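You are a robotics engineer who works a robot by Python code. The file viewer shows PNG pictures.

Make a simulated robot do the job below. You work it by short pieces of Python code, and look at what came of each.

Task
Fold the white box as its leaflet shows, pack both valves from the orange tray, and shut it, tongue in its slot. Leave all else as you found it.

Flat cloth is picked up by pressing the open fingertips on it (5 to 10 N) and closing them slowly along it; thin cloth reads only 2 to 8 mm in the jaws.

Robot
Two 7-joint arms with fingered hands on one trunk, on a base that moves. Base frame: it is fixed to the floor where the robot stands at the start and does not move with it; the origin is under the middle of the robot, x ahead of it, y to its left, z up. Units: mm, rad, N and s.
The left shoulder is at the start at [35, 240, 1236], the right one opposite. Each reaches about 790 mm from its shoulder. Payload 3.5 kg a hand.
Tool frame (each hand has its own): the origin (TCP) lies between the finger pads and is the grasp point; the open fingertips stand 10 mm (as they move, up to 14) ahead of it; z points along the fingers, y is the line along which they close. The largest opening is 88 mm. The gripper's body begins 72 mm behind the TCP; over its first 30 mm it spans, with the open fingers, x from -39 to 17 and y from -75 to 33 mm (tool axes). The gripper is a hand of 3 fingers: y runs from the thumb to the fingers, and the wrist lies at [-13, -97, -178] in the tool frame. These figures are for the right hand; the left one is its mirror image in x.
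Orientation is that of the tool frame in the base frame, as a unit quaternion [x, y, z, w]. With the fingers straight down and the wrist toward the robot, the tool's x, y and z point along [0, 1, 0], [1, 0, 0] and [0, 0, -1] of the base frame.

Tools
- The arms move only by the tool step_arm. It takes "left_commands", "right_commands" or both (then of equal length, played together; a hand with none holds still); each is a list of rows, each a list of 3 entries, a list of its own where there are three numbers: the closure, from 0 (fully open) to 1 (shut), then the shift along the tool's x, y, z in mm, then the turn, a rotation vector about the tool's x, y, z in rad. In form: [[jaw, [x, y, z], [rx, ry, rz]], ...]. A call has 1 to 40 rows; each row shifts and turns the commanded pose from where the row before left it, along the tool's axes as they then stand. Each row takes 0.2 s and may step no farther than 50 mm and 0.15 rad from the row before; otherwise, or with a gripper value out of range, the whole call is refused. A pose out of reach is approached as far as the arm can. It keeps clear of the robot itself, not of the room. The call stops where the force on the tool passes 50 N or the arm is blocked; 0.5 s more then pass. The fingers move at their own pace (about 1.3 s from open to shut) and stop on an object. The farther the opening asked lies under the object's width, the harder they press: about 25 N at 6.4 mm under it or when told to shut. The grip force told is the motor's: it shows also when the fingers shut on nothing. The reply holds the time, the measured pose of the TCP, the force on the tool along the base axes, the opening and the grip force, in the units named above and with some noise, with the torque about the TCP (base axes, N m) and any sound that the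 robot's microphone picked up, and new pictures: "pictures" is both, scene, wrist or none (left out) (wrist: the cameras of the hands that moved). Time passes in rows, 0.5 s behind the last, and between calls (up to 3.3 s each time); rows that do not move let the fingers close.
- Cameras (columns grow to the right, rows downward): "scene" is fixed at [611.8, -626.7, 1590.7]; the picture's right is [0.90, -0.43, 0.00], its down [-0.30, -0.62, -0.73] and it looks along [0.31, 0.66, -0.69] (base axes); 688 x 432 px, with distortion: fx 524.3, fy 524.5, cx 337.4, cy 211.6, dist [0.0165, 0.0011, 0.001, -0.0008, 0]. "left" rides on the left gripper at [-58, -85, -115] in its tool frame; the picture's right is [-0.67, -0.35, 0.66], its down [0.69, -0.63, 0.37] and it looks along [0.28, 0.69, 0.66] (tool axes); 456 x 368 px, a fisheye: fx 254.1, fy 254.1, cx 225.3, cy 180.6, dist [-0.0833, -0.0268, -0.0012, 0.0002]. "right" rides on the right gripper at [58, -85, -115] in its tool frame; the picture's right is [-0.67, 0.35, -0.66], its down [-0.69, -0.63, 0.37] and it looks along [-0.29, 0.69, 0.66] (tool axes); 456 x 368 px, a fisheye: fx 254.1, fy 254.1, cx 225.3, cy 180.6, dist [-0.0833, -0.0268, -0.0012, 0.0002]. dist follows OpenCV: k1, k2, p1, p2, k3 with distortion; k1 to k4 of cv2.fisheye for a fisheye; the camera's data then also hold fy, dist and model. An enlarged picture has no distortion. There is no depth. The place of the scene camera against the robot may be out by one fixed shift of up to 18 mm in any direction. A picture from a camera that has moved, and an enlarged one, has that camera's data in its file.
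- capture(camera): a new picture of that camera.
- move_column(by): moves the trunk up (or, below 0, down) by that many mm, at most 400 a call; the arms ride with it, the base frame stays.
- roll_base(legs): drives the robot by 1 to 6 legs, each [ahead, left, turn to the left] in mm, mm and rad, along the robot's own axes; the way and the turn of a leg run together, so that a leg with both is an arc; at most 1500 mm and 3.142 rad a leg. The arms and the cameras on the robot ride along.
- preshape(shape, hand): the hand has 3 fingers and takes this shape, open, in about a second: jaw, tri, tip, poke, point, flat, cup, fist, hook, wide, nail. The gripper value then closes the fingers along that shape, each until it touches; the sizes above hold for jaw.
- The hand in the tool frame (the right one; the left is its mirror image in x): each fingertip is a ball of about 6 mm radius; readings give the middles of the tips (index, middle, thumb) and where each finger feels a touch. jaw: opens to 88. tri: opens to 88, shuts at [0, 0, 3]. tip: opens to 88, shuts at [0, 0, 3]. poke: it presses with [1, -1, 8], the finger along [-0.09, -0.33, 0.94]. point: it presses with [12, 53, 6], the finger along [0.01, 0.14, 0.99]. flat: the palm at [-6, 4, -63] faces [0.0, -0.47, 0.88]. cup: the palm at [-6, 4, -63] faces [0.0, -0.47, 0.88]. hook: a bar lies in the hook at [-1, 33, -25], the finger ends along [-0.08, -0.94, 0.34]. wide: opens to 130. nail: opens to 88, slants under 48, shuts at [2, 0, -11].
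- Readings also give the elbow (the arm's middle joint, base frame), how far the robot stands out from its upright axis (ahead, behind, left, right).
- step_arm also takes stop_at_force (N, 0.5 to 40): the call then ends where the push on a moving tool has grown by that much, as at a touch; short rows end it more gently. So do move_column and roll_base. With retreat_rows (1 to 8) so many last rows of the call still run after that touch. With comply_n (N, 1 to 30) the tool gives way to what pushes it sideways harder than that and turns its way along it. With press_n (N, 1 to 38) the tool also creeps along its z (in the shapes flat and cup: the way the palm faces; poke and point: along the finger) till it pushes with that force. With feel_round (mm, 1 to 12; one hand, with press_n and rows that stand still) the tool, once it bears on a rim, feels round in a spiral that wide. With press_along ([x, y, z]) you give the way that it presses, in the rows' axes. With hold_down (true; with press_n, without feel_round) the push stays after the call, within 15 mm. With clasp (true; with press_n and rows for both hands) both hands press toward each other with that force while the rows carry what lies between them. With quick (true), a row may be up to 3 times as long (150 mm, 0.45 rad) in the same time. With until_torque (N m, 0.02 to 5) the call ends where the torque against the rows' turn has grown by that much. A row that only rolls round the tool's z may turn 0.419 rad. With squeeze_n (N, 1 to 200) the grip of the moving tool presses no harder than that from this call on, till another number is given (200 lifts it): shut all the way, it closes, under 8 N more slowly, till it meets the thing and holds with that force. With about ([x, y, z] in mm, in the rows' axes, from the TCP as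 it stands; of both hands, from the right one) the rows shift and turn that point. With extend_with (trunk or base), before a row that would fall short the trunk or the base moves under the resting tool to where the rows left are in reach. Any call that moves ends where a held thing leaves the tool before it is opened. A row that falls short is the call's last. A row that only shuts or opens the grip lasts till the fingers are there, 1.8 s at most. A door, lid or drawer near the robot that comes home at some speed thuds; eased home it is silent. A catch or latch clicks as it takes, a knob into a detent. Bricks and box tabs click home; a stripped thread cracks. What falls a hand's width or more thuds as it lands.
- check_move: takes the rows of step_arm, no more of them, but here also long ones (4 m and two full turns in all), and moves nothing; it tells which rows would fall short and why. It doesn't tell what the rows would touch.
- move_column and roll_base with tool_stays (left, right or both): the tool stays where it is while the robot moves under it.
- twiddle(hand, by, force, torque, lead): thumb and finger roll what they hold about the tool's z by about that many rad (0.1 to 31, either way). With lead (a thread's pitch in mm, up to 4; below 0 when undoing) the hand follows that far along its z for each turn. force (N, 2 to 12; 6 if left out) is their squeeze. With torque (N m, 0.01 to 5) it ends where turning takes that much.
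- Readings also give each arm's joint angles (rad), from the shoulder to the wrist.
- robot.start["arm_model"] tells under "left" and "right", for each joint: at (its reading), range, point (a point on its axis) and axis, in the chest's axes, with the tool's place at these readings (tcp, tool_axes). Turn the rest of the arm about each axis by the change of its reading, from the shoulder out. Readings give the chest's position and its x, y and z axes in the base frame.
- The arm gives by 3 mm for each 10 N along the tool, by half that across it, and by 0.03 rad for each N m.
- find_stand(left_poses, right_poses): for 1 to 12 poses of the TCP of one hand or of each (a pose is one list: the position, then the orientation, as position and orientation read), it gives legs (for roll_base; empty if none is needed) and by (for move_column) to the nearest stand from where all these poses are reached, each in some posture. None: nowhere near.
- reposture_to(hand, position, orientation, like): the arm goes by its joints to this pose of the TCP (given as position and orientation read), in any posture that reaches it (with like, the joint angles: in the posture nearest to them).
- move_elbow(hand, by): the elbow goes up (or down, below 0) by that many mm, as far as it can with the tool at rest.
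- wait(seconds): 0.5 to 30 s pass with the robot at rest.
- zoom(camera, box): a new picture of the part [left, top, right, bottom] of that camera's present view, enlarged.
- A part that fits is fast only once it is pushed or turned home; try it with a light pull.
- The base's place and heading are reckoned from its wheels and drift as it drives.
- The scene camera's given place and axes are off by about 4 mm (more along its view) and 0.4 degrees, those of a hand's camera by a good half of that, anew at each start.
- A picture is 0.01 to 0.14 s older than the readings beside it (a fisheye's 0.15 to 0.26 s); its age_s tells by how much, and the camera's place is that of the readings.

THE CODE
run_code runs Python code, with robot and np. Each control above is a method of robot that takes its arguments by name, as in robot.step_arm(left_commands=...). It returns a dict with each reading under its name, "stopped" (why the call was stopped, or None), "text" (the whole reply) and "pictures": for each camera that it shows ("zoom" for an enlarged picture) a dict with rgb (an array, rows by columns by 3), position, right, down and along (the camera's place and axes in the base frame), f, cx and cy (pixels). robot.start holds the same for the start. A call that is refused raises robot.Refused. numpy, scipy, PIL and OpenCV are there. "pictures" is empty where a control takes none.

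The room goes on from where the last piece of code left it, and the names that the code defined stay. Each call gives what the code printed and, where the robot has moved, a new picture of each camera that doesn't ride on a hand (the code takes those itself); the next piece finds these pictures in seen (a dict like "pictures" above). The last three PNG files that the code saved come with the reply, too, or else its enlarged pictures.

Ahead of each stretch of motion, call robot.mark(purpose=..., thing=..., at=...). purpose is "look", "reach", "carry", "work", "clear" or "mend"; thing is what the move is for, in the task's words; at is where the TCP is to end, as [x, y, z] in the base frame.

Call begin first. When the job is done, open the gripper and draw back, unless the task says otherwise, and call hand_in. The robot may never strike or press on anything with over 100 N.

Request:
begin()

```text
The code runs in /workdir/runs/start0.
clock: 0.0
left_position: [484.9, 282.9, 984.0]
left_orientation: [0.707, 0.707, -0.001, -0.001]
left_force: [-0.1, -0.5, 0.2]
left_torque: [0.0, -0.01, 0.02]
left_grip_width: 87.9
left_finger_force: 0.1
left_shape: jaw
left_fingertips: [[-5.3, 48.5, 2.6], [8.9, 50.3, 2.9], [0.6, -50.0, 1.1]]
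left_joint angles: [0.435, 0.185, 0.202, 2.021, 0.949, -2.196, 0.773]
left_elbow: [171.1, 287.7, 969.7]
right_position: [478.1, -172.5, 1044.3]
right_orientation: [0.707, 0.707, -0.001, 0.0]
right_force: [0.6, 0.6, -0.6]
right_torque: [-0.02, -0.01, 0.02]
right_grip_width: 87.5
right_finger_force: 0.1
right_shape: jaw
right_fingertips: [[4.8, 49.2, 1.7], [-8.4, 49.7, 2.6], [-0.1, -50.8, 1.2]]
right_joint angles: [0.625, -0.209, 0.155, 2.096, 0.719, -2.52, 0.883]
right_elbow: [204.3, -162.4, 996.1]
trunk travel left (down, up): [-311.0, 143.0]
robot x, y, heading: [-3.2, 2.0, 0.002]
stands out: [548.0, 258.0, 354.0, 312.0]
chest position: [-8.6, 0.8, 1236.2]
chest axes: [[0.9983, 0.0, -0.0584], [0.0, 1.0, -0.0006], [0.0584, 0.0006, 0.9983]]
at 0 s; pictures: scene
```

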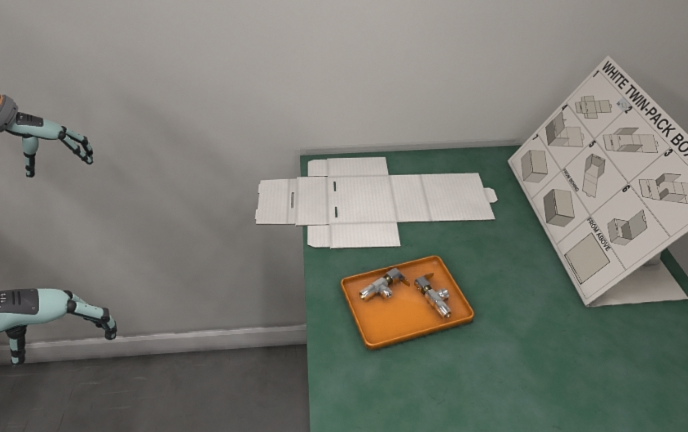

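```python
import json
from PIL import Image
print({k:(v if k not in('pictures','text') else None) for k,v in robot.start.items()})
p=robot.start['pictures']['scene']
print({k:v for k,v in p.items() if k!='rgb'})
z1=robot.zoom(camera='scene',box=[500,50,688,310])
z2=robot.zoom(camera='scene',box=[245,130,505,270])
z3=robot.zoom(camera='scene',box=[330,240,490,360])
for i,z in enumerate([z1,z2,z3]):
    q=z['pictures']['zoom']; print({k:v for k,v in q.items() if k!='rgb'}, q['rgb'].shape)
    Image.fromarray(q['rgb']).save(f'z{i}.png')
```

```text
{'stopped': None, 'text': None, 'clock': 0.0, 'left_position': [484.9, 282.9, 984.0], 'left_orientation': [0.707, 0.707, -0.001, -0.001], 'left_force': [-0.1, -0.5, 0.2], 'left_torque': [0.0, -0.01, 0.02], 'left_grip_width': 87.9, 'left_finger_force': 0.1, 'left_shape': 'jaw', 'left_fingertips': [[-5.3, 48.5, 2.6], [8.9, 50.3, 2.9], [0.6, -50.0, 1.1]], 'left_joint angles': [0.435, 0.185, 0.202, 2.021, 0.949, -2.196, 0.773], 'left_elbow': [171.1, 287.7, 969.7], 'right_position': [478.1, -172.5, 1044.3], 'right_orientation': [0.707, 0.707, -0.001, 0.0], 'right_force': [0.6, 0.6, -0.6], 'right_torque': [-0.02, -0.01, 0.02], 'right_grip_width': 87.5, 'right_finger_force': 0.1, 'right_shape': 'jaw', 'right_fingertips': [[4.8, 49.2, 1.7], [-8.4, 49.7, 2.6], [-0.1, -50.8, 1.2]], 'right_joint angles': [0.625, -0.209, 0.155, 2.096, 0.719, -2.52, 0.883], 'right_elbow': [204.3, -162.4, 996.1], 'trunk travel left (down, up)': [-311.0, 143.0], 'robot x, y, heading': [-3.2, 2.0, 0.002], 'stands out': [548.0, 258.0, 354.0, 312.0], 'chest position': [-8.6, 0.8, 1236.2], 'chest axes': [[0.9983, 0.0, -0.0584], [0.0, 1.0, -0.0006], [0.0584, 0.0006, 0.9983]], 'pictures': None, 'arm_model': {'left': {'at': [0.43441, 0.18466, 0.20333, 2.02039, 0.94859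, -2.1958, 0.77353], 'range': [[-1.15192, 2.96706], [-0.40143, 2.56563], [-2.56563, 2.56563], [0.03491, 2.51327], [-2.86234, 2.86234], [-2.86234, 2.86234], [-3.00197, 3.00197]], 'point': [[37.2, 172.3, 1.2], [45.5, 239.1, 3.0], [83.5, 253.3, -77.7], [197.9, 288.6, -253.6], [277.4, 293.6, -200.0], [399.0, 293.6, -48.4], [434.6, 293.7, -90.2]], 'axis': [[0.0007, -0.9552, -0.2961], [0.9062, -0.1246, 0.404], [-0.42, -0.1569, 0.8938], [0.136, -0.9847, -0.109], [-0.6256, 0.0, -0.7802], [-0.7848, -0.6196, -0.0118], [-0.6483, -0.0006, 0.7614]], 'slides': [False, False, False, False, False, False, False], 'tcp': [506.2, 281.1, -220.1], 'tool_axes': [[-0.0001, 1.0, 0.0007], [0.9982, 0.0001, 0.0595], [0.0595, 0.0007, -0.9982]]}, 'right': {'at': [0.62483, -0.21014, 0.15551, 2.09666, 0.71977, -2.52078, 0.88366], 'range': [[-1.15192, 2.96706], [-0.40143, 2.56563], [-2.56563, 2.56563], [0.03491, 2.51327], [-2.86234, 2.86234], [-2.86234, 2.86234], [-3.00197, 3.00197]], 'point': [[37.2, -173.7, 1.0], [48.8, -240.0, 4.6], [95.1, -216.7, -69.4], [227.5, -161.7, -226.7], [295.8, -164.9, -159.4], [387.7, -186.2, 10.6], [423.4, -186.2, -31.3]], 'axis': [[-0.0006, -0.9555, 0.295], [-0.8098, -0.1726, -0.5608], [0.5123, 0.2577, -0.8192], [0.157, -0.9659, -0.2057], [0.473, -0.1093, 0.8743], [0.8337, -0.5497, 0.0523], [0.6477, 0.0, -0.7619]], 'slides': [False, False, False, False, False, False, False], 'tcp': [494.9, -173.5, -161.3], 'tool_axes': [[0.0005, 1.0, 0.0004], [0.9983, -0.0006, 0.0588], [0.0588, 0.0004, -0.9983]]}}}
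{'position': array([ 611.8, -626.7, 1590.7]), 'right': array([ 0.9026, -0.4304,  0.    ]), 'down': array([-0.2954, -0.6194, -0.7273]), 'along': array([ 0.3131,  0.6565, -0.6863]), 'f': 524.3, 'cx': 337.4, 'cy': 211.6, 'fy': 524.5, 'dist': array([ 0.0165,  0.0011,  0.001 , -0.0008,  0.    ]), 'model': 'radial', 'age_s': 0.05}
{'position': array([ 611.8, -626.7, 1590.7]), 'right': array([ 0.9026, -0.4304,  0.    ]), 'down': array([-0.2954, -0.6194, -0.7273]), 'along': array([ 0.3131,  0.6565, -0.6863]), 'f': 875.4, 'cx': 101.1, 'cy': 269.3, 'age_s': 0.05} (433, 688, 3)
{'position': array([ 611.8, -626.7, 1590.7]), 'right': array([ 0.9026, -0.4304,  0.    ]), 'down': array([-0.2954, -0.6194, -0.7273]), 'along': array([ 0.3131,  0.6565, -0.6863]), 'f': 1388.7, 'cx': 244.4, 'cy': 247.3, 'age_s': 0.05} (433, 688, 3)
{'position': array([ 611.8, -626.7, 1590.7]), 'right': array([ 0.9026, -0.4304,  0.    ]), 'down': array([-0.2954, -0.6194, -0.7273]), 'along': array([ 0.3131,  0.6565, -0.6863]), 'f': 1896.5, 'cx': 81.5, 'cy': -102.5, 'age_s': 0.05} (433, 688, 3)
at 0 s; pictures: z0.png, z1.png, z2.png
```

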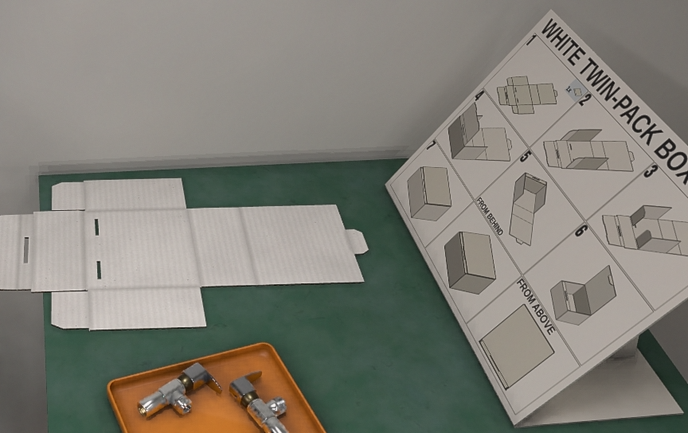

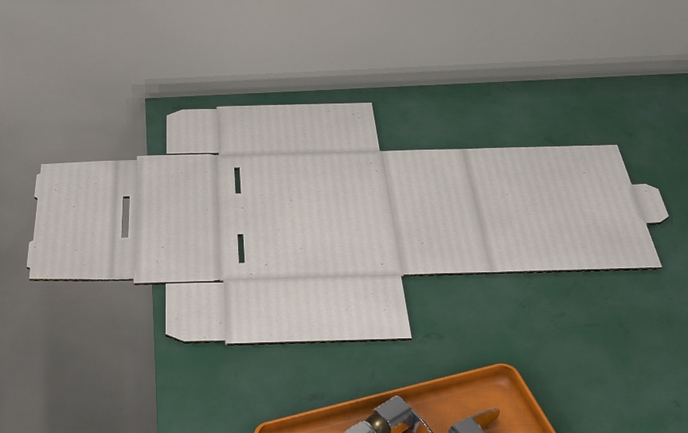

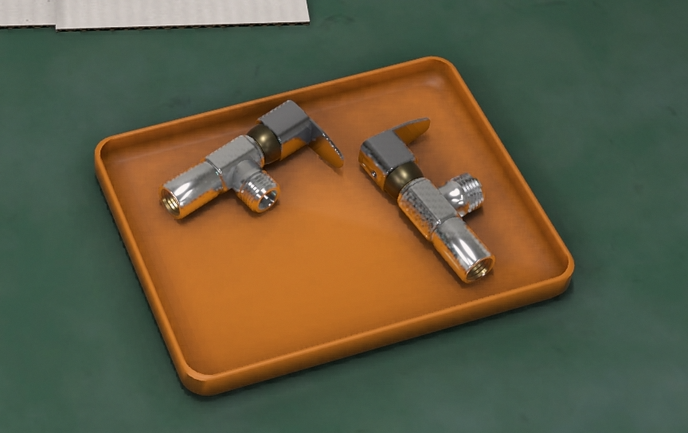

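```python
def zs(box,name,cam='scene',scale=1):
    z=robot.zoom(camera=cam,box=box)['pictures']['zoom']
    im=Image.fromarray(z['rgb'])
    if scale!=1: im=im.resize((int(im.width*scale),int(im.height*scale)),Image.LANCZOS)
    im.save(name+'.png'); return z
a=zs([540,80,655,152],'z0',scale=1.5)
b=zs([573,115,688,205],'z1',scale=1.5)
c=zs([510,140,630,230],'z2',scale=1.5)
```

```text
at 0 s; pictures: z0.png, z1.png, z2.png
```

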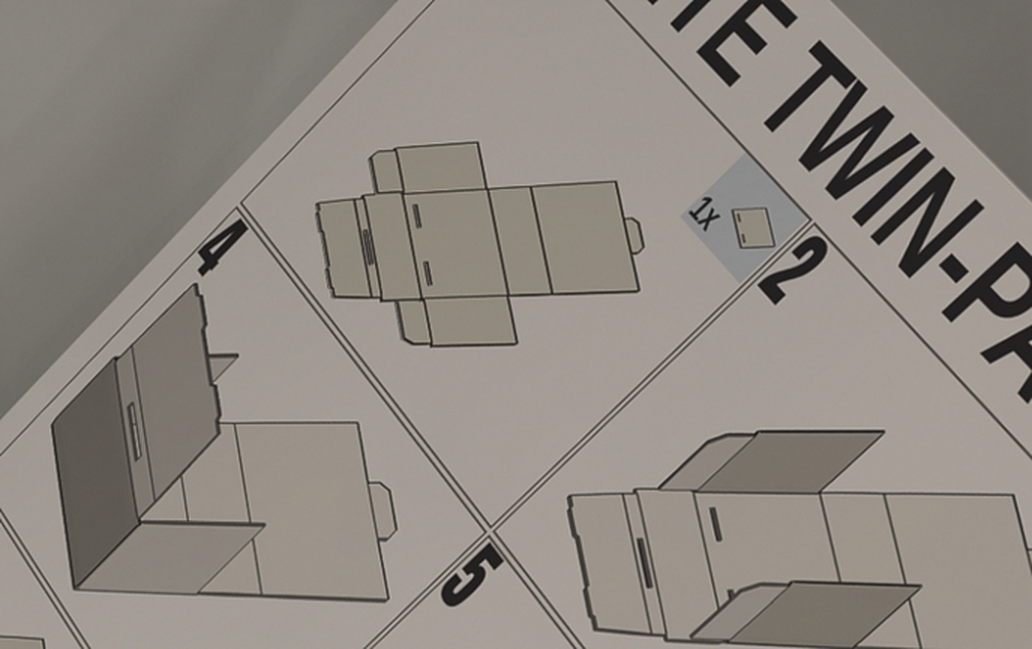

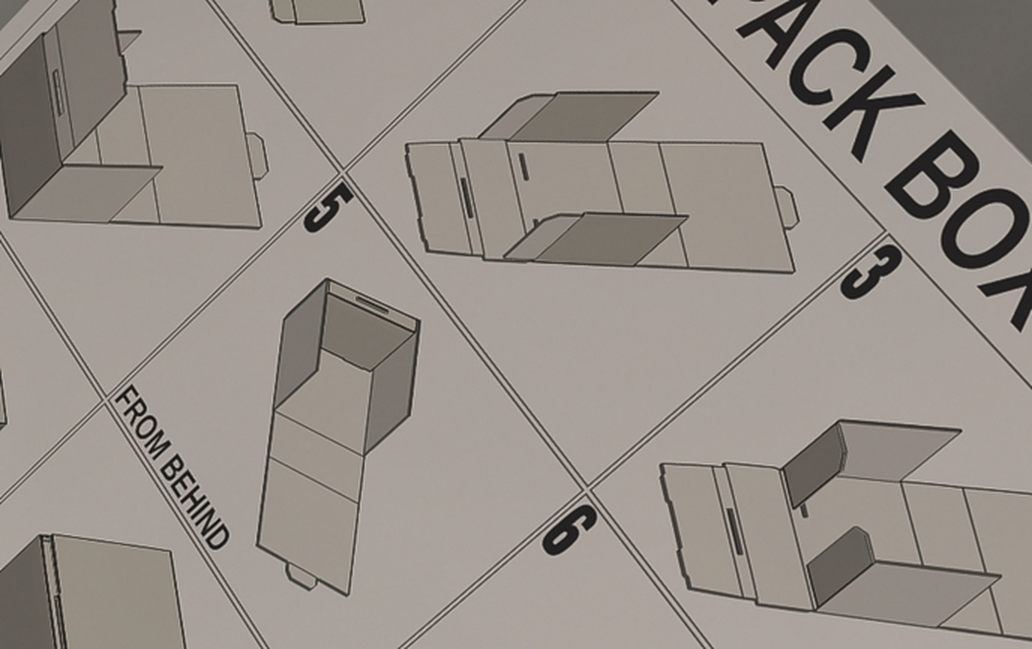

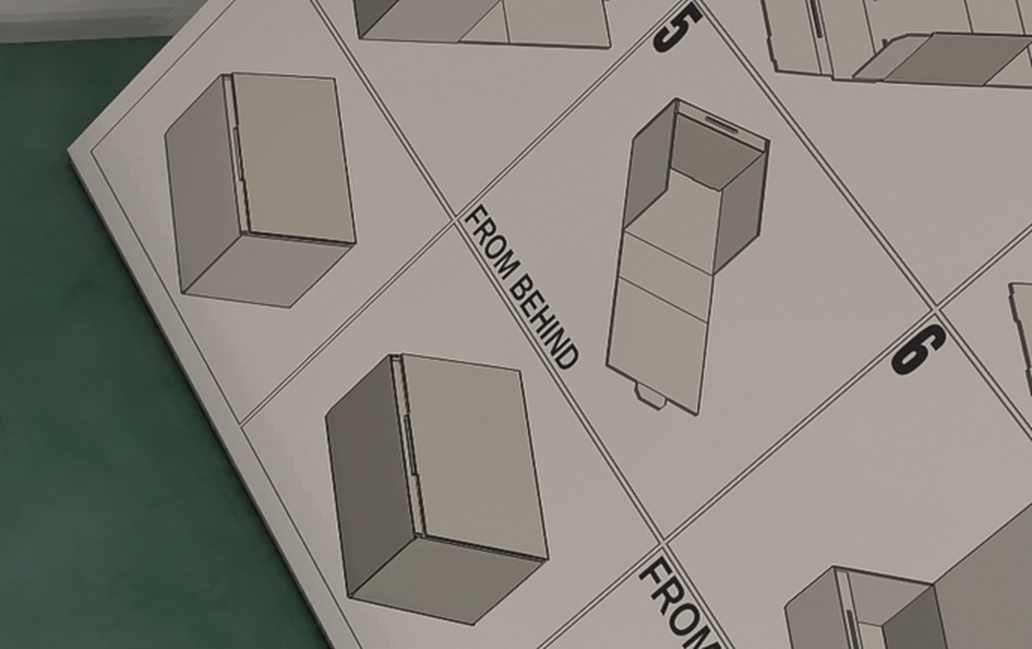

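```python
a=zs([585,195,685,260],'z0',scale=1.5)
b=zs([540,215,640,290],'z1',scale=1.5)
c=zs([625,160,688,215],'z2',scale=1.5)
```

```text
at 0 s; pictures: z0.png, z1.png, z2.png
```

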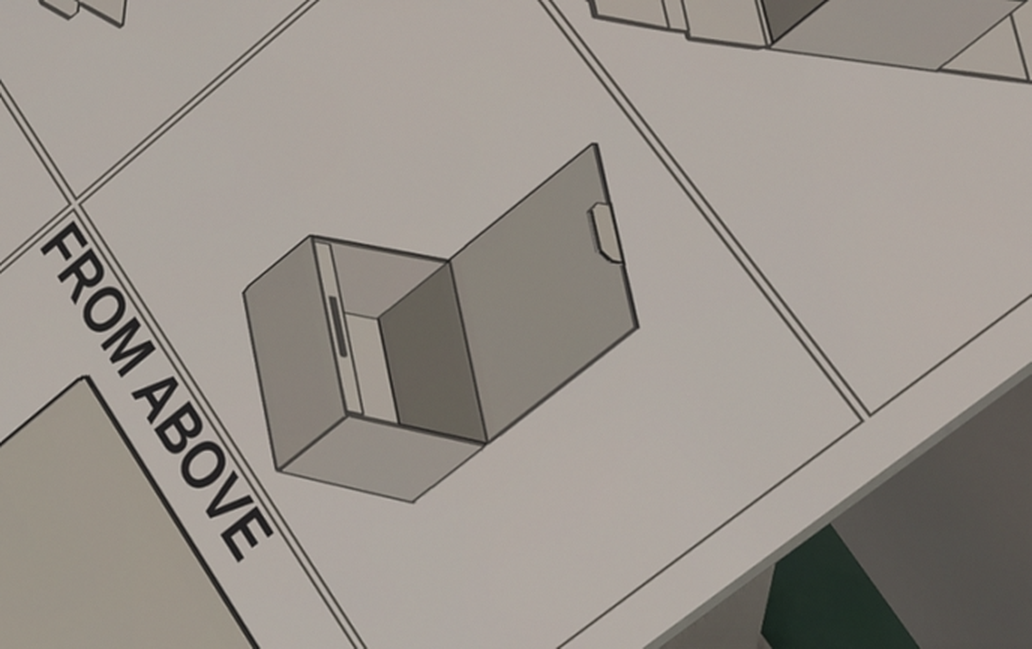

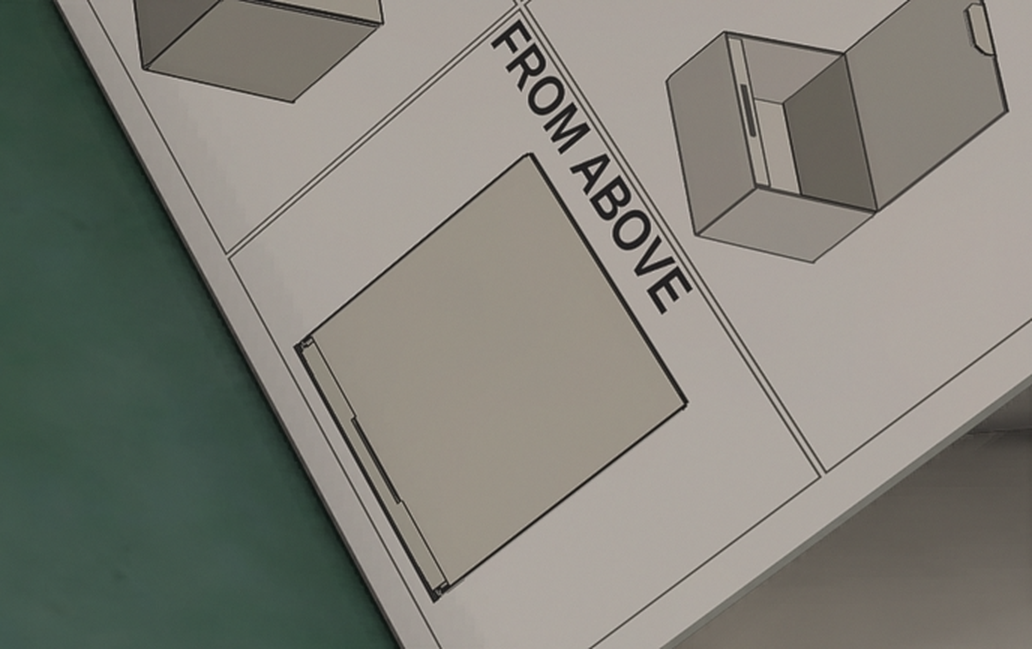

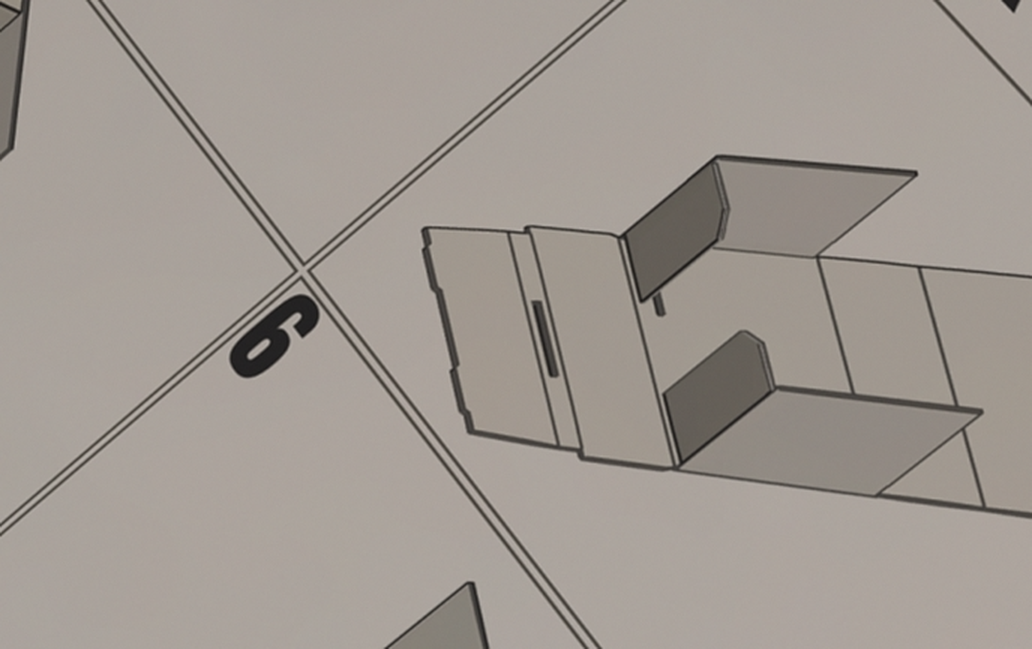

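```python
L0=robot.capture(camera='left')['pictures']['left']
R0=robot.capture(camera='right')['pictures']['right']
S0=robot.capture(camera='scene')['pictures']['scene']
for n,q in(('z0',L0),('z1',R0)):
    print({k:v for k,v in q.items() if k!='rgb'})
    im=Image.fromarray(q['rgb']); im.resize((im.width*2,im.height*2),Image.LANCZOS).save(n+'.png')
im=Image.fromarray(S0['rgb']); im.resize((im.width*2,im.height*2),Image.LANCZOS).save('z2.png')
```

```text
{'position': array([ 398.8,  223.9, 1097.5]), 'right': array([-0.3493, -0.6707, -0.6544]), 'down': array([-0.6304,  0.6849, -0.3654]), 'along': array([ 0.6932,  0.2849, -0.662 ]), 'f': 254.1, 'cx': 225.3, 'cy': 180.6, 'fy': 254.1, 'dist': array([-0.0833, -0.0268, -0.0012,  0.0002]), 'model': 'fisheye', 'age_s': 0.173}
{'position': array([ 390.9, -114.2, 1159.2]), 'right': array([ 0.3497, -0.6689,  0.6561]), 'down': array([-0.63  , -0.6862, -0.3637]), 'along': array([ 0.6934, -0.2862, -0.6614]), 'f': 254.1, 'cx': 225.3, 'cy': 180.6, 'fy': 254.1, 'dist': array([-0.0833, -0.0268, -0.0012,  0.0002]), 'model': 'fisheye', 'age_s': 0.239}
at 0 s; pictures: z0.png, z1.png, z2.png
```

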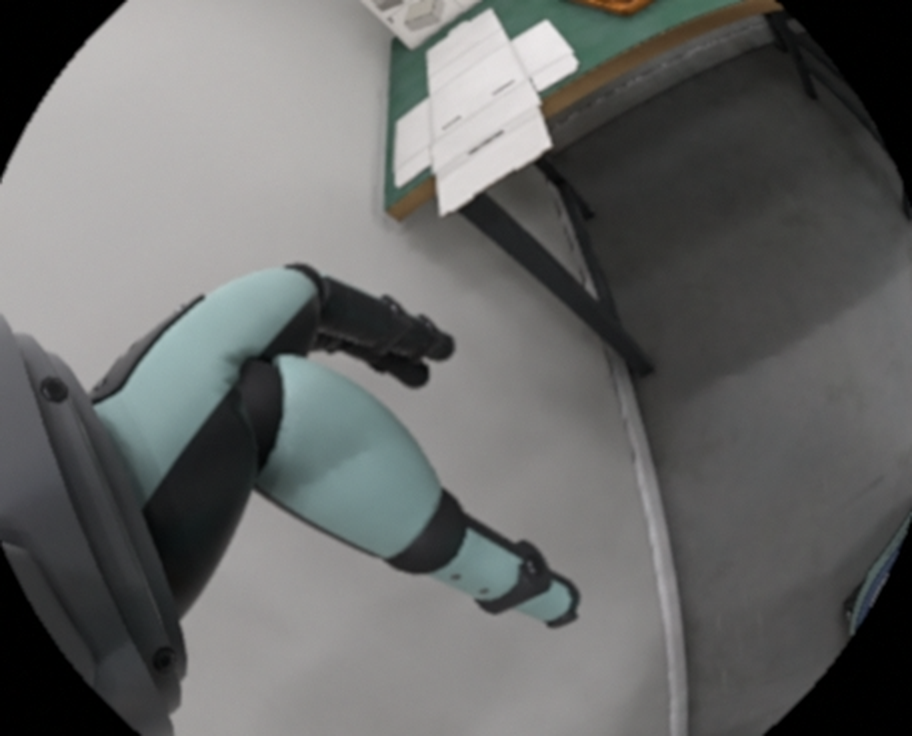

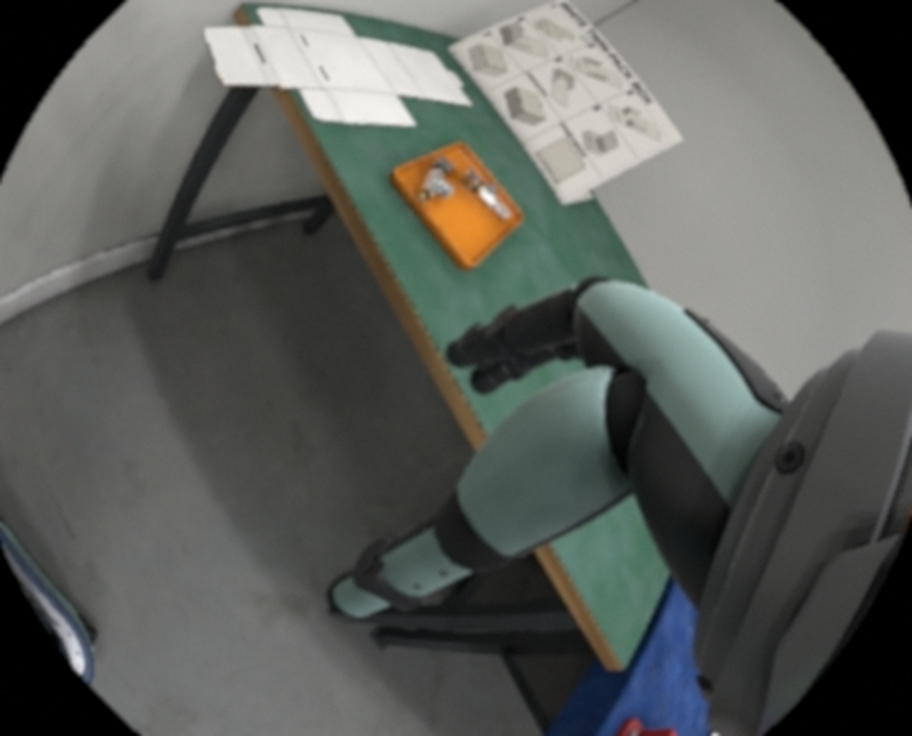

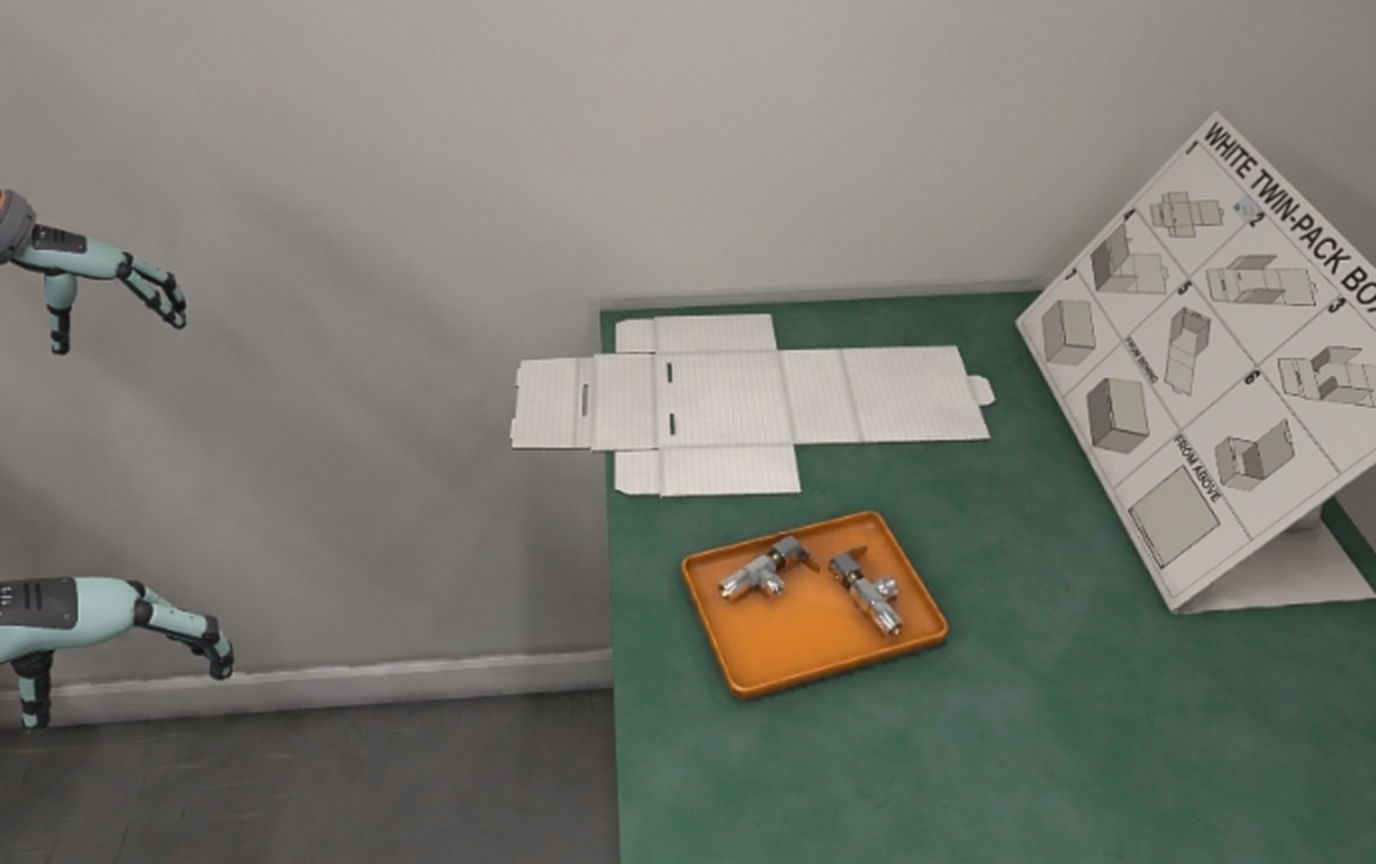

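```python
import cv2
from scipy.spatial.transform import Rotation as Rot
def ray(c,u,v):
    fy=c.get('fy',c['f'])
    if 'dist' in c and c.get('model')=='fisheye':
        K=np.array([[c['f'],0,c['cx']],[0,fy,c['cy']],[0,0,1.]])
        x,y=cv2.fisheye.undistortPoints(np.array([[[u,v]]],float),K,np.array(c['dist'],float))[0,0]
    elif 'dist' in c:
        K=np.array([[c['f'],0,c['cx']],[0,fy,c['cy']],[0,0,1.]])
        x,y=cv2.undistortPoints(np.array([[[u,v]]],float),K,np.array(c['dist'],float))[0,0]
    else:
        x,y=(u-c['cx'])/c['f'],(v-c['cy'])/fy
    d=x*np.array(c['right'])+y*np.array(c['down'])+np.array(c['along'])
    return np.array(c['position'],float),d/np.linalg.norm(d)
def proj(c,P,shift=None):
    P=np.atleast_2d(np.array(P,float))-np.array(c['position'])
    if shift is not None: P=P-shift
    X=np.stack([P@c['right'],P@c['down'],P@c['along']],1)
    fy=c.get('fy',c['f'])
    if 'dist' in c and c.get('model')=='fisheye':
        r=np.hypot(X[:,0],X[:,1]); th=np.arctan2(r,X[:,2]); k=c['dist']
        td=th*(1+k[0]*th**2+k[1]*th**4+k[2]*th**6+k[3]*th**8)
        return np.stack([c['cx']+c['f']*td*X[:,0]/r,c['cy']+fy*td*X[:,1]/r],1)
    if 'dist' in c:
        K=np.array([[c['f'],0,c['cx']],[0,fy,c['cy']],[0,0,1.]])
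        return cv2.projectPoints(X,np.zeros(3),np.zeros(3),K,np.array(c['dist'],float))[0][:,0]
    return np.stack([c['cx']+c['f']*X[:,0]/X[:,2],c['cy']+fy*X[:,1]/X[:,2]],1)
def tri(rays):
    A=np.zeros((3,3));b=np.zeros(3)
    for o,d in rays:
        M=np.eye(3)-np.outer(d,d);A+=M;b+=M@o
    P=np.linalg.solve(A,b)
    return P,[float(np.linalg.norm(np.cross(P-o,d))) for o,d in rays]
def onz(r,z):
    o,d=r; return o+d*(z-o[2])/d[2]
np.set_printoptions(precision=1,suppress=True,linewidth=160)
ZL=zs([180,0,310,115],'z0',cam='left',scale=2)
ZR=zs([95,0,245,75],'z1',cam='right',scale=2)
ZS=zs([250,145,420,255],'z2',scale=2)
for z in(ZL,ZR,ZS): print({k:v for k,v in z.items() if k!='rgb'},z['rgb'].shape)
```

```text
{'position': array([ 398.8,  223.9, 1097.5]), 'right': array([-0.3, -0.7, -0.7]), 'down': array([-0.6,  0.7, -0.4]), 'along': array([ 0.7,  0.3, -0.7]), 'f': 600.2, 'cx': 155.7, 'cy': 615.7, 'age_s': 0.173} (456, 456, 3)
{'position': array([ 390.9, -114.2, 1159.2]), 'right': array([ 0.3, -0.7,  0.7]), 'down': array([-0.6, -0.7, -0.4]), 'along': array([ 0.7, -0.3, -0.7]), 'f': 467.8, 'cx': 407.8, 'cy': 616.0, 'age_s': 0.239} (456, 456, 3)
{'position': array([ 611.8, -626.7, 1590.7]), 'right': array([ 0.9, -0.4,  0. ]), 'down': array([-0.3, -0.6, -0.7]), 'along': array([ 0.3,  0.7, -0.7]), 'f': 2066.4, 'cx': 353.2, 'cy': 262.2, 'age_s': 0.05} (433, 688, 3)
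at 0 s; pictures: z0.png, z1.png, z2.png
```

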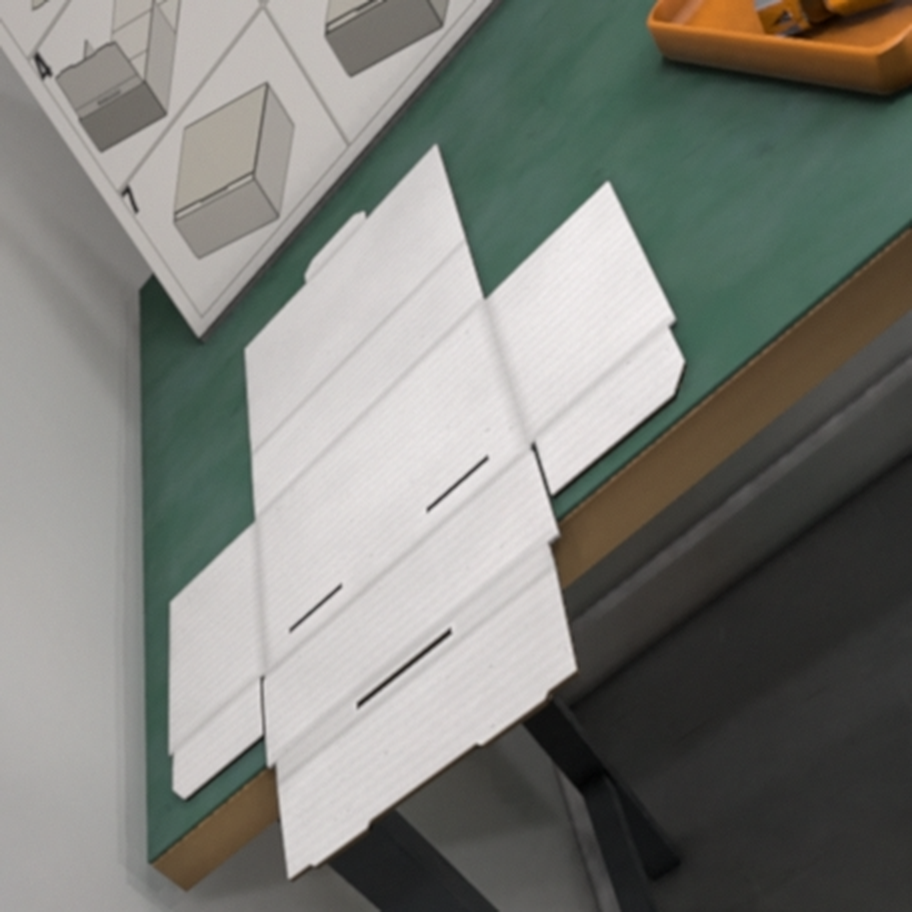

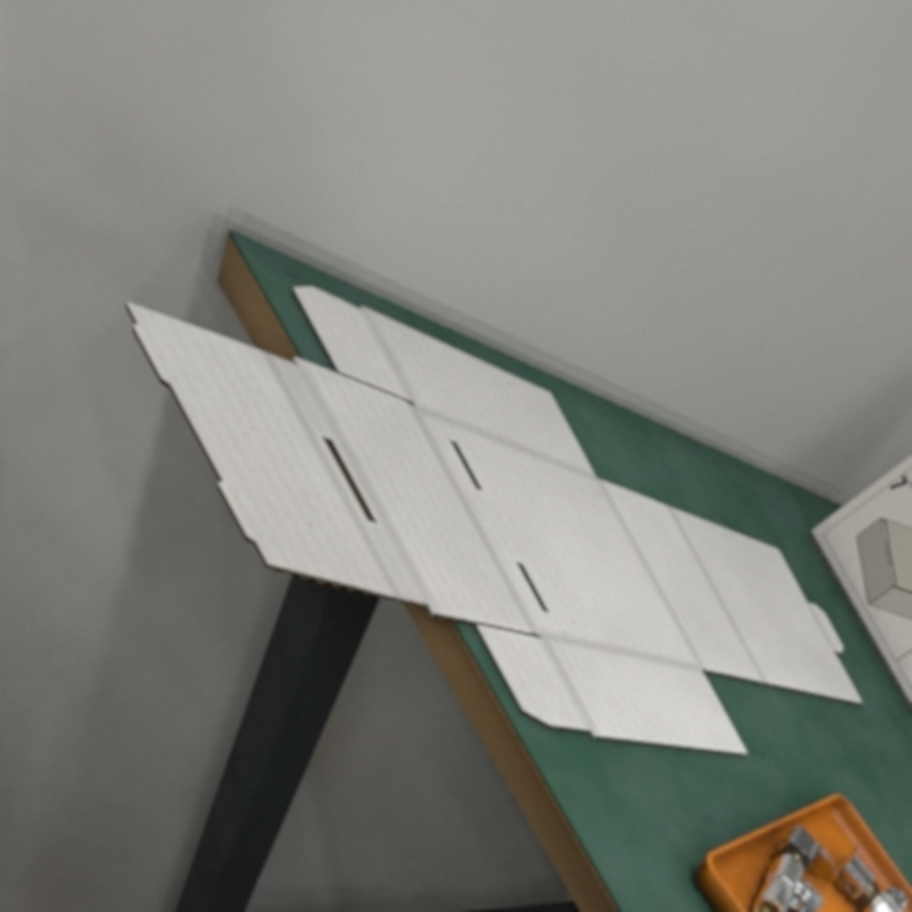

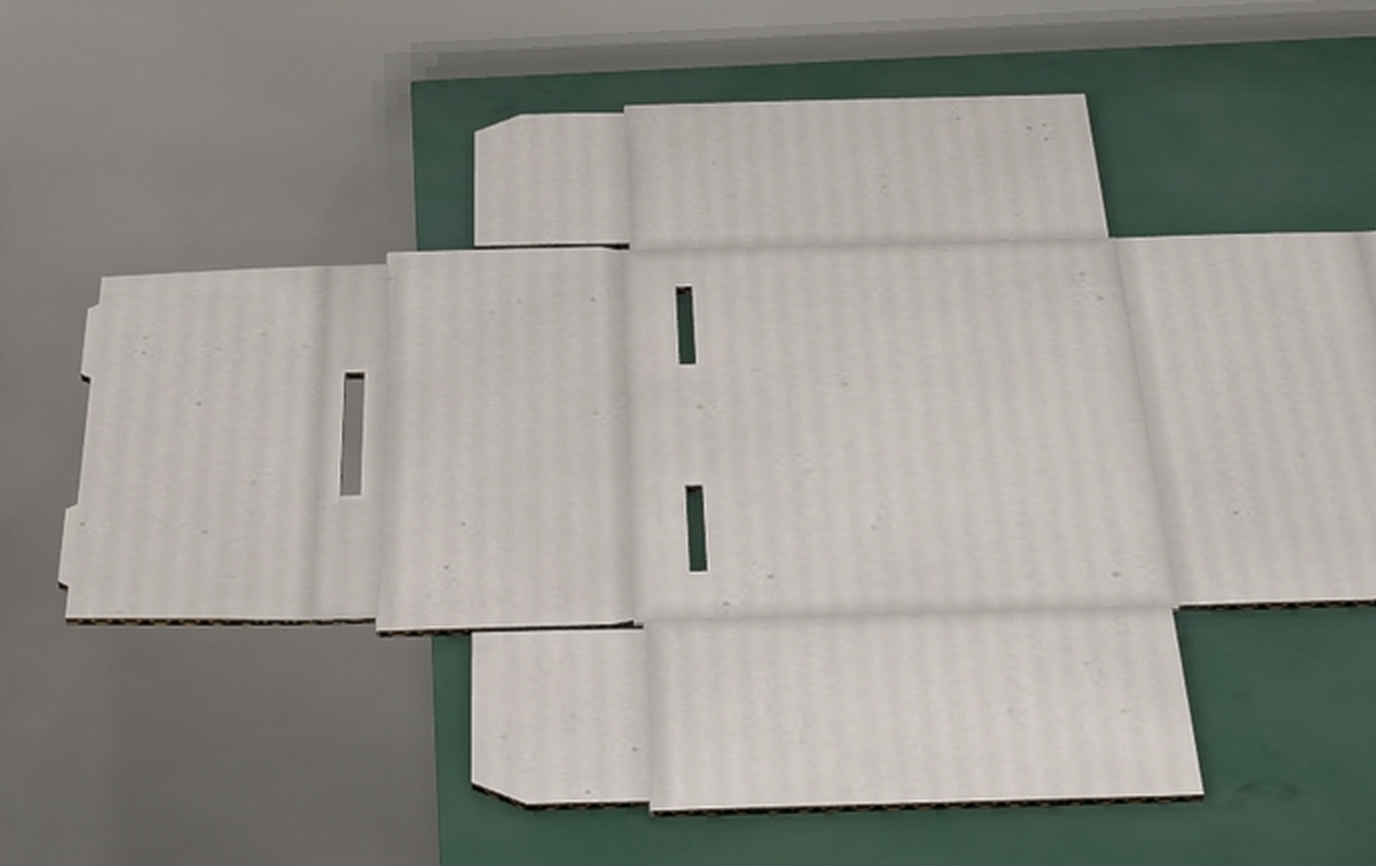

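```python
def r2(c,U,V,s=2): return ray(c,(U+.5)/s-.5,(V+.5)/s-.5)
F={'A':((170,601),(552,392),(1085,94)),'B':((609,182),(747,753),(1203,794)),'C':((676,321),(593,736),(650,811)),
'D':((169,752),(361,306),(625,106)),'E':((289,878),(127,303),(103,277)),'F':((577,669),(268,565),(66,619)),
'G':((559,536),(432,613),(377,631)),'H':((268,765),(296,357),(387,253)),'K':((150,860),(231,232),(412,82)),
'sl':((316,608),(467,465),(685,325)),'sr':((457,484),(533,587),(696,528)),'st':((404,668),(350,480),(352,434)),
'I':((436,145),(862,702),None),'J':((245,349),(779,548),None)}
for k,(a,b,c) in F.items():
    P,e=tri([r2(ZL,*a),r2(ZR,*b)])
    s=''
    if c:
        o,d=r2(ZS,*c); res=(P-o)-d*((P-o)@d)
        P3,e3=tri([r2(ZL,*a),r2(ZR,*b),(o,d)])
        s=f'scene res {res} 3v {P3}'
    print(k,P,np.array(e),s)
```

```text
A [1153.2  226.7  818.7] [0.9 0.9] scene res [ 4.2 -5.3 -3. ] 3v [1147.   226.5  822.3]
B [1033.7  -39.6  820.2] [0.7 0.7] scene res [ 0.9 -3.8 -2.4] 3v [1031.5  -38.3  822.3]
C [905.6  15.2 819.4] [0.6 0.6] scene res [ 1.5 -4.2 -3. ] 3v [903.   16.5 822. ]
D [1022.1  281.2  819.3] [1.4 1.4] scene res [ 2.8 -4.3 -3.6] 3v [1018.2  280.9  822.5]
E [854.  273.1 818.3] [0.6 0.6] scene res [ 4.4 -4.7 -4.1] 3v [849.1 272.2 822.7]
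F [796.8 143.3 819.6] [0.5 0.5] scene res [ 3.3 -4.4 -3.6] 3v [793.1 143.7 823.3]
G [868.9 104.6 818.5] [0.3 0.3] scene res [ 2.5 -4.6 -3.5] 3v [865.5 105.4 821.8]
H [932.8 248.  818.5] [0.6 0.6] scene res [ 4.7 -4.8 -3.6] 3v [927.1 247.3 822.7]
K [971.9 323.8 814.6] [0.7 0.7] scene res [ 4.5 -5.3 -4.5] 3v [966.2 322.7 819.1]
sl [996.2 180.8 819. ] [0.5 0.5] scene res [ 3.8 -5.1 -3.5] 3v [991.1 181.  822.8]
sr [962.  103.5 819.7] [0.7 0.7] scene res [ 3.  -4.6 -3. ] 3v [957.9 104.2 822.9]
st [892.4 178.5 819.7] [0.5 0.5] scene res [ 3.4 -4.4 -3.5] 3v [888.3 178.7 823.3]
I [1252.   -57.5  819.3] [1.1 1.1] 
J [1315.3   82.3  818.6] [0.9 0.9]
at 0 s; pictures: none, as the robot has not moved
```

```python
from scipy.optimize import least_squares
pts={k:tri([r2(ZL,*a),r2(ZR,*b)])[0] for k,(a,b,c) in F.items()}
ZS2=zs([390,150,510,240],'z0',scale=2)
def res(s):
    out=[]
    for k,(a,b,c) in F.items():
        if c:
            o,d=r2(ZS,*c); o=o+s; q=pts[k]-o
            out+=list(q-d*(q@d))
    return out
sol=least_squares(res,np.zeros(3)); SH=sol.x; print(SH,np.std(res(SH)))
ZT=819.
def sp(c,U,V,z=ZT,s=2):
    o,d=r2(c,U,V,s); return onz((o+SH,d),z)
Q={k:sp(ZS,*c) for k,(a,b,c) in F.items() if c}
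for k in Q: print(k,Q[k],pts[k])
for a,b in(('D','A'),('C','B')):
    d=Q[b]-Q[a]; print(np.degrees(np.arctan2(d[1],d[0])),np.linalg.norm(d))
for a,b in(('C','D'),('B','A'),('F','E'),('G','H')):
    d=Q[b]-Q[a]; print(np.degrees(np.arctan2(d[1],d[0]))-90,np.linalg.norm(d))
```

```text
[ 4.6 -1.4 -6.6] 0.6571008195692903
A [1150.9  226.3  819. ] [1153.2  226.7  818.7]
B [1035.9  -39.4  819. ] [1033.7  -39.6  820.2]
C [907.5  15.4 819. ] [905.6  15.2 819.4]
D [1022.6  280.9  819. ] [1022.1  281.2  819.3]
E [853.3 272.6 819. ] [854.  273.1 818.3]
F [797.6 143.8 819. ] [796.8 143.3 819.6]
G [869.8 104.4 819. ] [868.9 104.6 818.5]
H [931.2 247.4 819. ] [932.8 248.  818.5]
K [969.  319.6 819. ] [971.9 323.8 814.6]
sl [995.5 181.2 819. ] [996.2 180.8 819. ]
sr [962.3 103.9 819. ] [962.  103.5 819.7]
st [892.8 179.  819. ] [892.4 178.5 819.7]
-23.05393643287145 139.5339601448739
-23.10327021144262 139.60061051926883
-23.42778957243914 289.40201378316806
-23.414454906592283 289.52178577220013
-23.39282667981678 140.25311990089676
-23.240648090515393 155.59037184573194
at 0 s; pictures: z0.png
```

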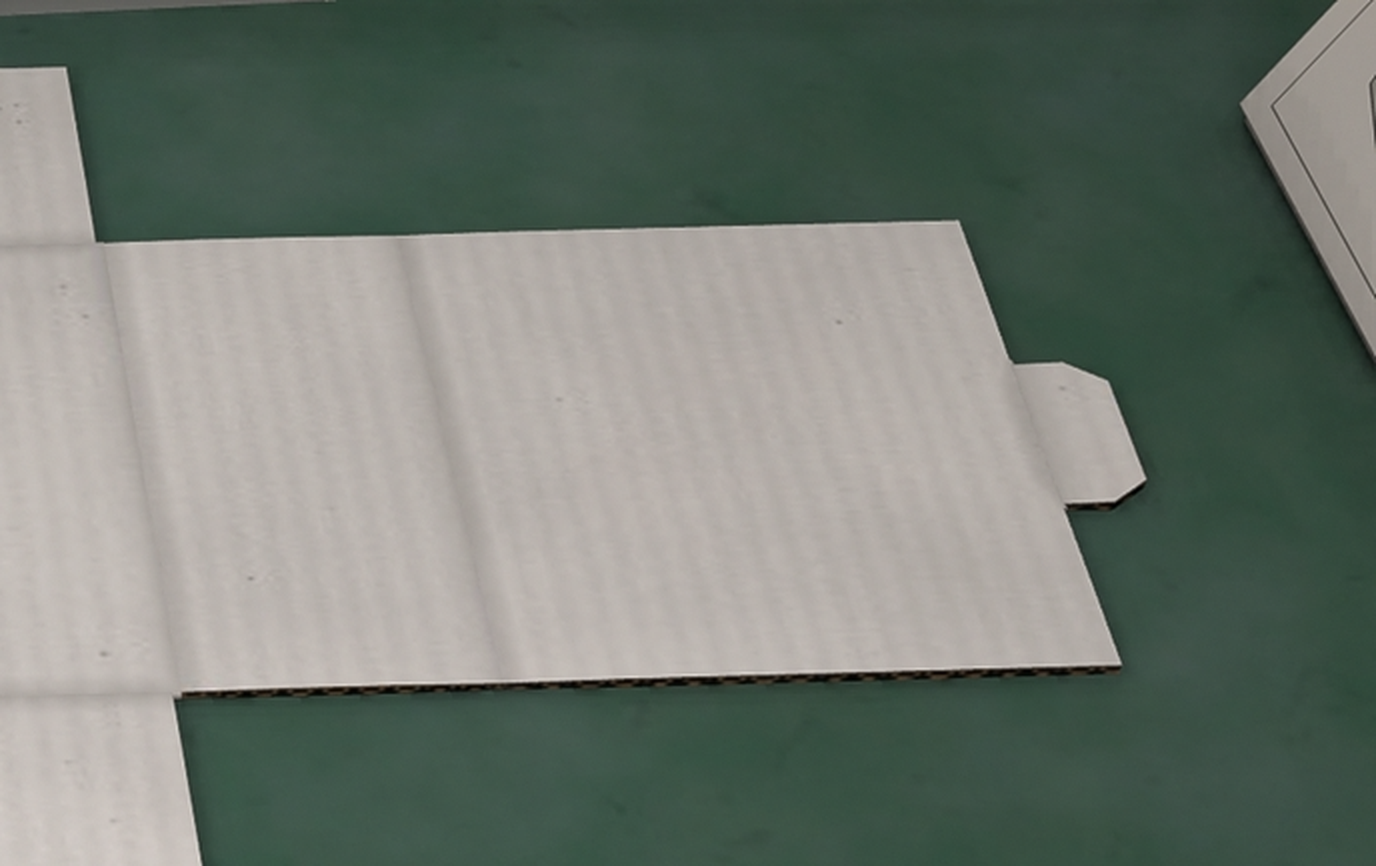

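```python
TH=np.radians(-23.25)
U_=np.array([np.cos(TH),np.sin(TH),0]);V_=np.array([-np.sin(TH),np.cos(TH),0]);W_=np.array([0,0,1.])
O_=(Q['C']+Q['D'])/2; O_[2]=816.
RB=np.stack([U_,V_,W_],1)
def B2W(p): return O_+np.array(p,float)@RB.T
def W2B(P): return (np.array(P,float)-O_)@RB
def ortho(cams,u0,u1,v0,v1,w=3,ppm=4,name='o',grid=10,shift=SH):
    us=np.arange(u0,u1,1/ppm); vs=np.arange(v1,v0,-1/ppm)
    UU,VV=np.meshgrid(us,vs)
    P=B2W(np.stack([UU.ravel(),VV.ravel(),np.full(UU.size,w)],1))
    out=np.zeros(UU.shape+(3,),np.uint8)
    for c in cams:
        uv=proj(c,P,shift).astype(np.float32).reshape(UU.shape+(2,))
        im=cv2.remap(c['rgb'],uv[...,0],uv[...,1],cv2.INTER_CUBIC)
        h,wd=c['rgb'].shape[:2]
        m=(uv[...,0]>0)&(uv[...,0]<wd-1)&(uv[...,1]>0)&(uv[...,1]<h-1)
        out[m]=im[m]
    out=out.copy()
    for u in range(int(np.ceil(u0/grid))*grid,int(u1),grid):
        x=int(round((u-u0)*ppm)); cv2.line(out,(x,0),(x,12),(255,0,0),1)
        if u%(2*grid)==0: cv2.putText(out,str(u),(x-10,24),0,0.4,(255,255,0),1)
    for v in range(int(np.ceil(v0/grid))*grid,int(v1),grid):
        y=int(round((v1-v)*ppm)); cv2.line(out,(0,y),(12,y),(255,0,0),1)
        if v%(2*grid)==0: cv2.putText(out,str(v),(14,y+4),0,0.4,(255,255,0),1)
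    Image.fromarray(out).save(name+'.png'); return out
o=ortho([S0,ZS2,ZS],-180,400,-170,200,ppm=2.4,name='z0')
for k in Q: print(k,W2B(Q[k]))
def bp(c,U,V,w=3,s=2): return W2B(sp(c,U,V,816+w,s))
for n,p in dict(earL1=(475,131),earL2=(522,114),earL3=(624,112),earL4=(475,244),earL5=(628,243),earR1=(472,632),earR2=(472,782),earR3=(527,803),earR4=(648,800),
 sideLback=(1109,238),sideRback=(1173,609),back_r=(1179,605),sl1=(676,287),sl2=(696,363),sr1=(686,486),sr2=(707,571),st1=(345,373),st2=(361,495),tabL1=(87,309),tabL2=(81,374),tabL0=(99,304),tabR1=(66,509),tabR2=(58,582),innerR=(378,619),innerL=(386,264),crease1=(325,270),crease2=(310,615),fr=(632,620),fl=(628,250)).items(): print(n,bp(ZS,*p))
for n,p in dict(lidL=(960,221),lidR=(1121,664),t0=(1012,363),t1=(1063,363),t2=(1108,380),t3=(1146,479),t4=(1116,501),t5=(1065,504),cL=(405,237),cR=(510,682),bL=(105,243),bR=(181,692)).items(): print(n,bp(ZS2,*p))
print('table edge',bp(ZS,412,82,0),bp(ZS,440,860,0),bp(ZS,1370,38,0),bp(S0,619,860,0))
print('leaflet',bp(ZS2,1244,118,0),bp(S0,1175,612,0))
print('tray',[bp(S0,*p,w=15) for p in((682,558),(873,511),(948,632),(738,693))])
```

```text
A [140.  145.2   3. ]
B [ 139.2 -144.3    3. ]
C [  -0.4 -144.7    3. ]
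D [  0.4 144.7   3. ]
E [-151.8   70.2    3. ]
F [-152.1  -70.1    3. ]
G [-70.2 -77.8   3. ]
H [-70.2  77.8   3. ]
K [-64.  159.2   3. ]
sl [15.  42.4  3. ]
sr [ 15.  -41.7   3. ]
st [-78.6  -0.2   3. ]
earL1 [-44.8 134.2   3. ]
earL2 [-30.7 142.    3. ]
earL3 [  0.1 141.8   3. ]
earL4 [-44.7  80.9   3. ]
earL5 [-0.3 79.7  3. ]
earR1 [-45.3 -79.1   3. ]
earR2 [ -45.2 -133.     3. ]
earR3 [ -31.3 -140.8    3. ]
earR4 [  -0.8 -140.9    3. ]
sideLback [139.7  76.5   3. ]
sideRback [139.7 -77.7   3. ]
back_r [141.4 -76.3   3. ]
sl1 [13.  59.3  3. ]
sl2 [17.5 25.9  3. ]
sr1 [ 12.9 -24.9   3. ]
sr2 [ 17.3 -58.5   3. ]
st1 [-81.1  25.5   3. ]
st2 [-75.5 -25.1   3. ]
tabL1 [-155.4   56.1    3. ]
tabL2 [-155.1   27.9    3. ]
tabL0 [-152.1   58.2    3. ]
tabR1 [-155.3  -27.5    3. ]
tabR2 [-155.3  -55.9    3. ]
innerR [-70.  -73.3   3. ]
innerL [-70.4  72.9   3. ]
crease1 [-88.   70.8   3. ]
crease2 [-88.  -71.1   3. ]
fr [ -3.2 -76.3   3. ]
fl [-0.4 76.5  3. ]
lidL [347.5  76.5   3. ]
lidR [346.8 -75.9   3. ]
t0 [347.3  24.4   3. ]
t1 [359.2  24.    3. ]
t2 [368.1  17.6   3. ]
t3 [367.9 -16.6   3. ]
t4 [359.2 -23.6   3. ]
t5 [347.5 -24.2   3. ]
cL [213.7  75.8   3. ]
cR [213.  -76.3   3. ]
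bL [141.9  76.3   3. ]
bR [141.3 -76.6   3. ]
table edge [-64.2 163.1   0. ] [ -53.2 -156.5    0. ] [231.7 173.9   0. ] [ -41.8 -504.8    0. ]
leaflet [428.2 117.2   0. ] [ 455.  -299.5    0. ]
tray [array([  16.6, -233.5,   15. ]), array([ 202.6, -182.8,   15. ]), array([ 242.5, -324.1,   15. ]), array([  56.3, -377.3,   15. ])]
at 0 s; pictures: z0.png
```

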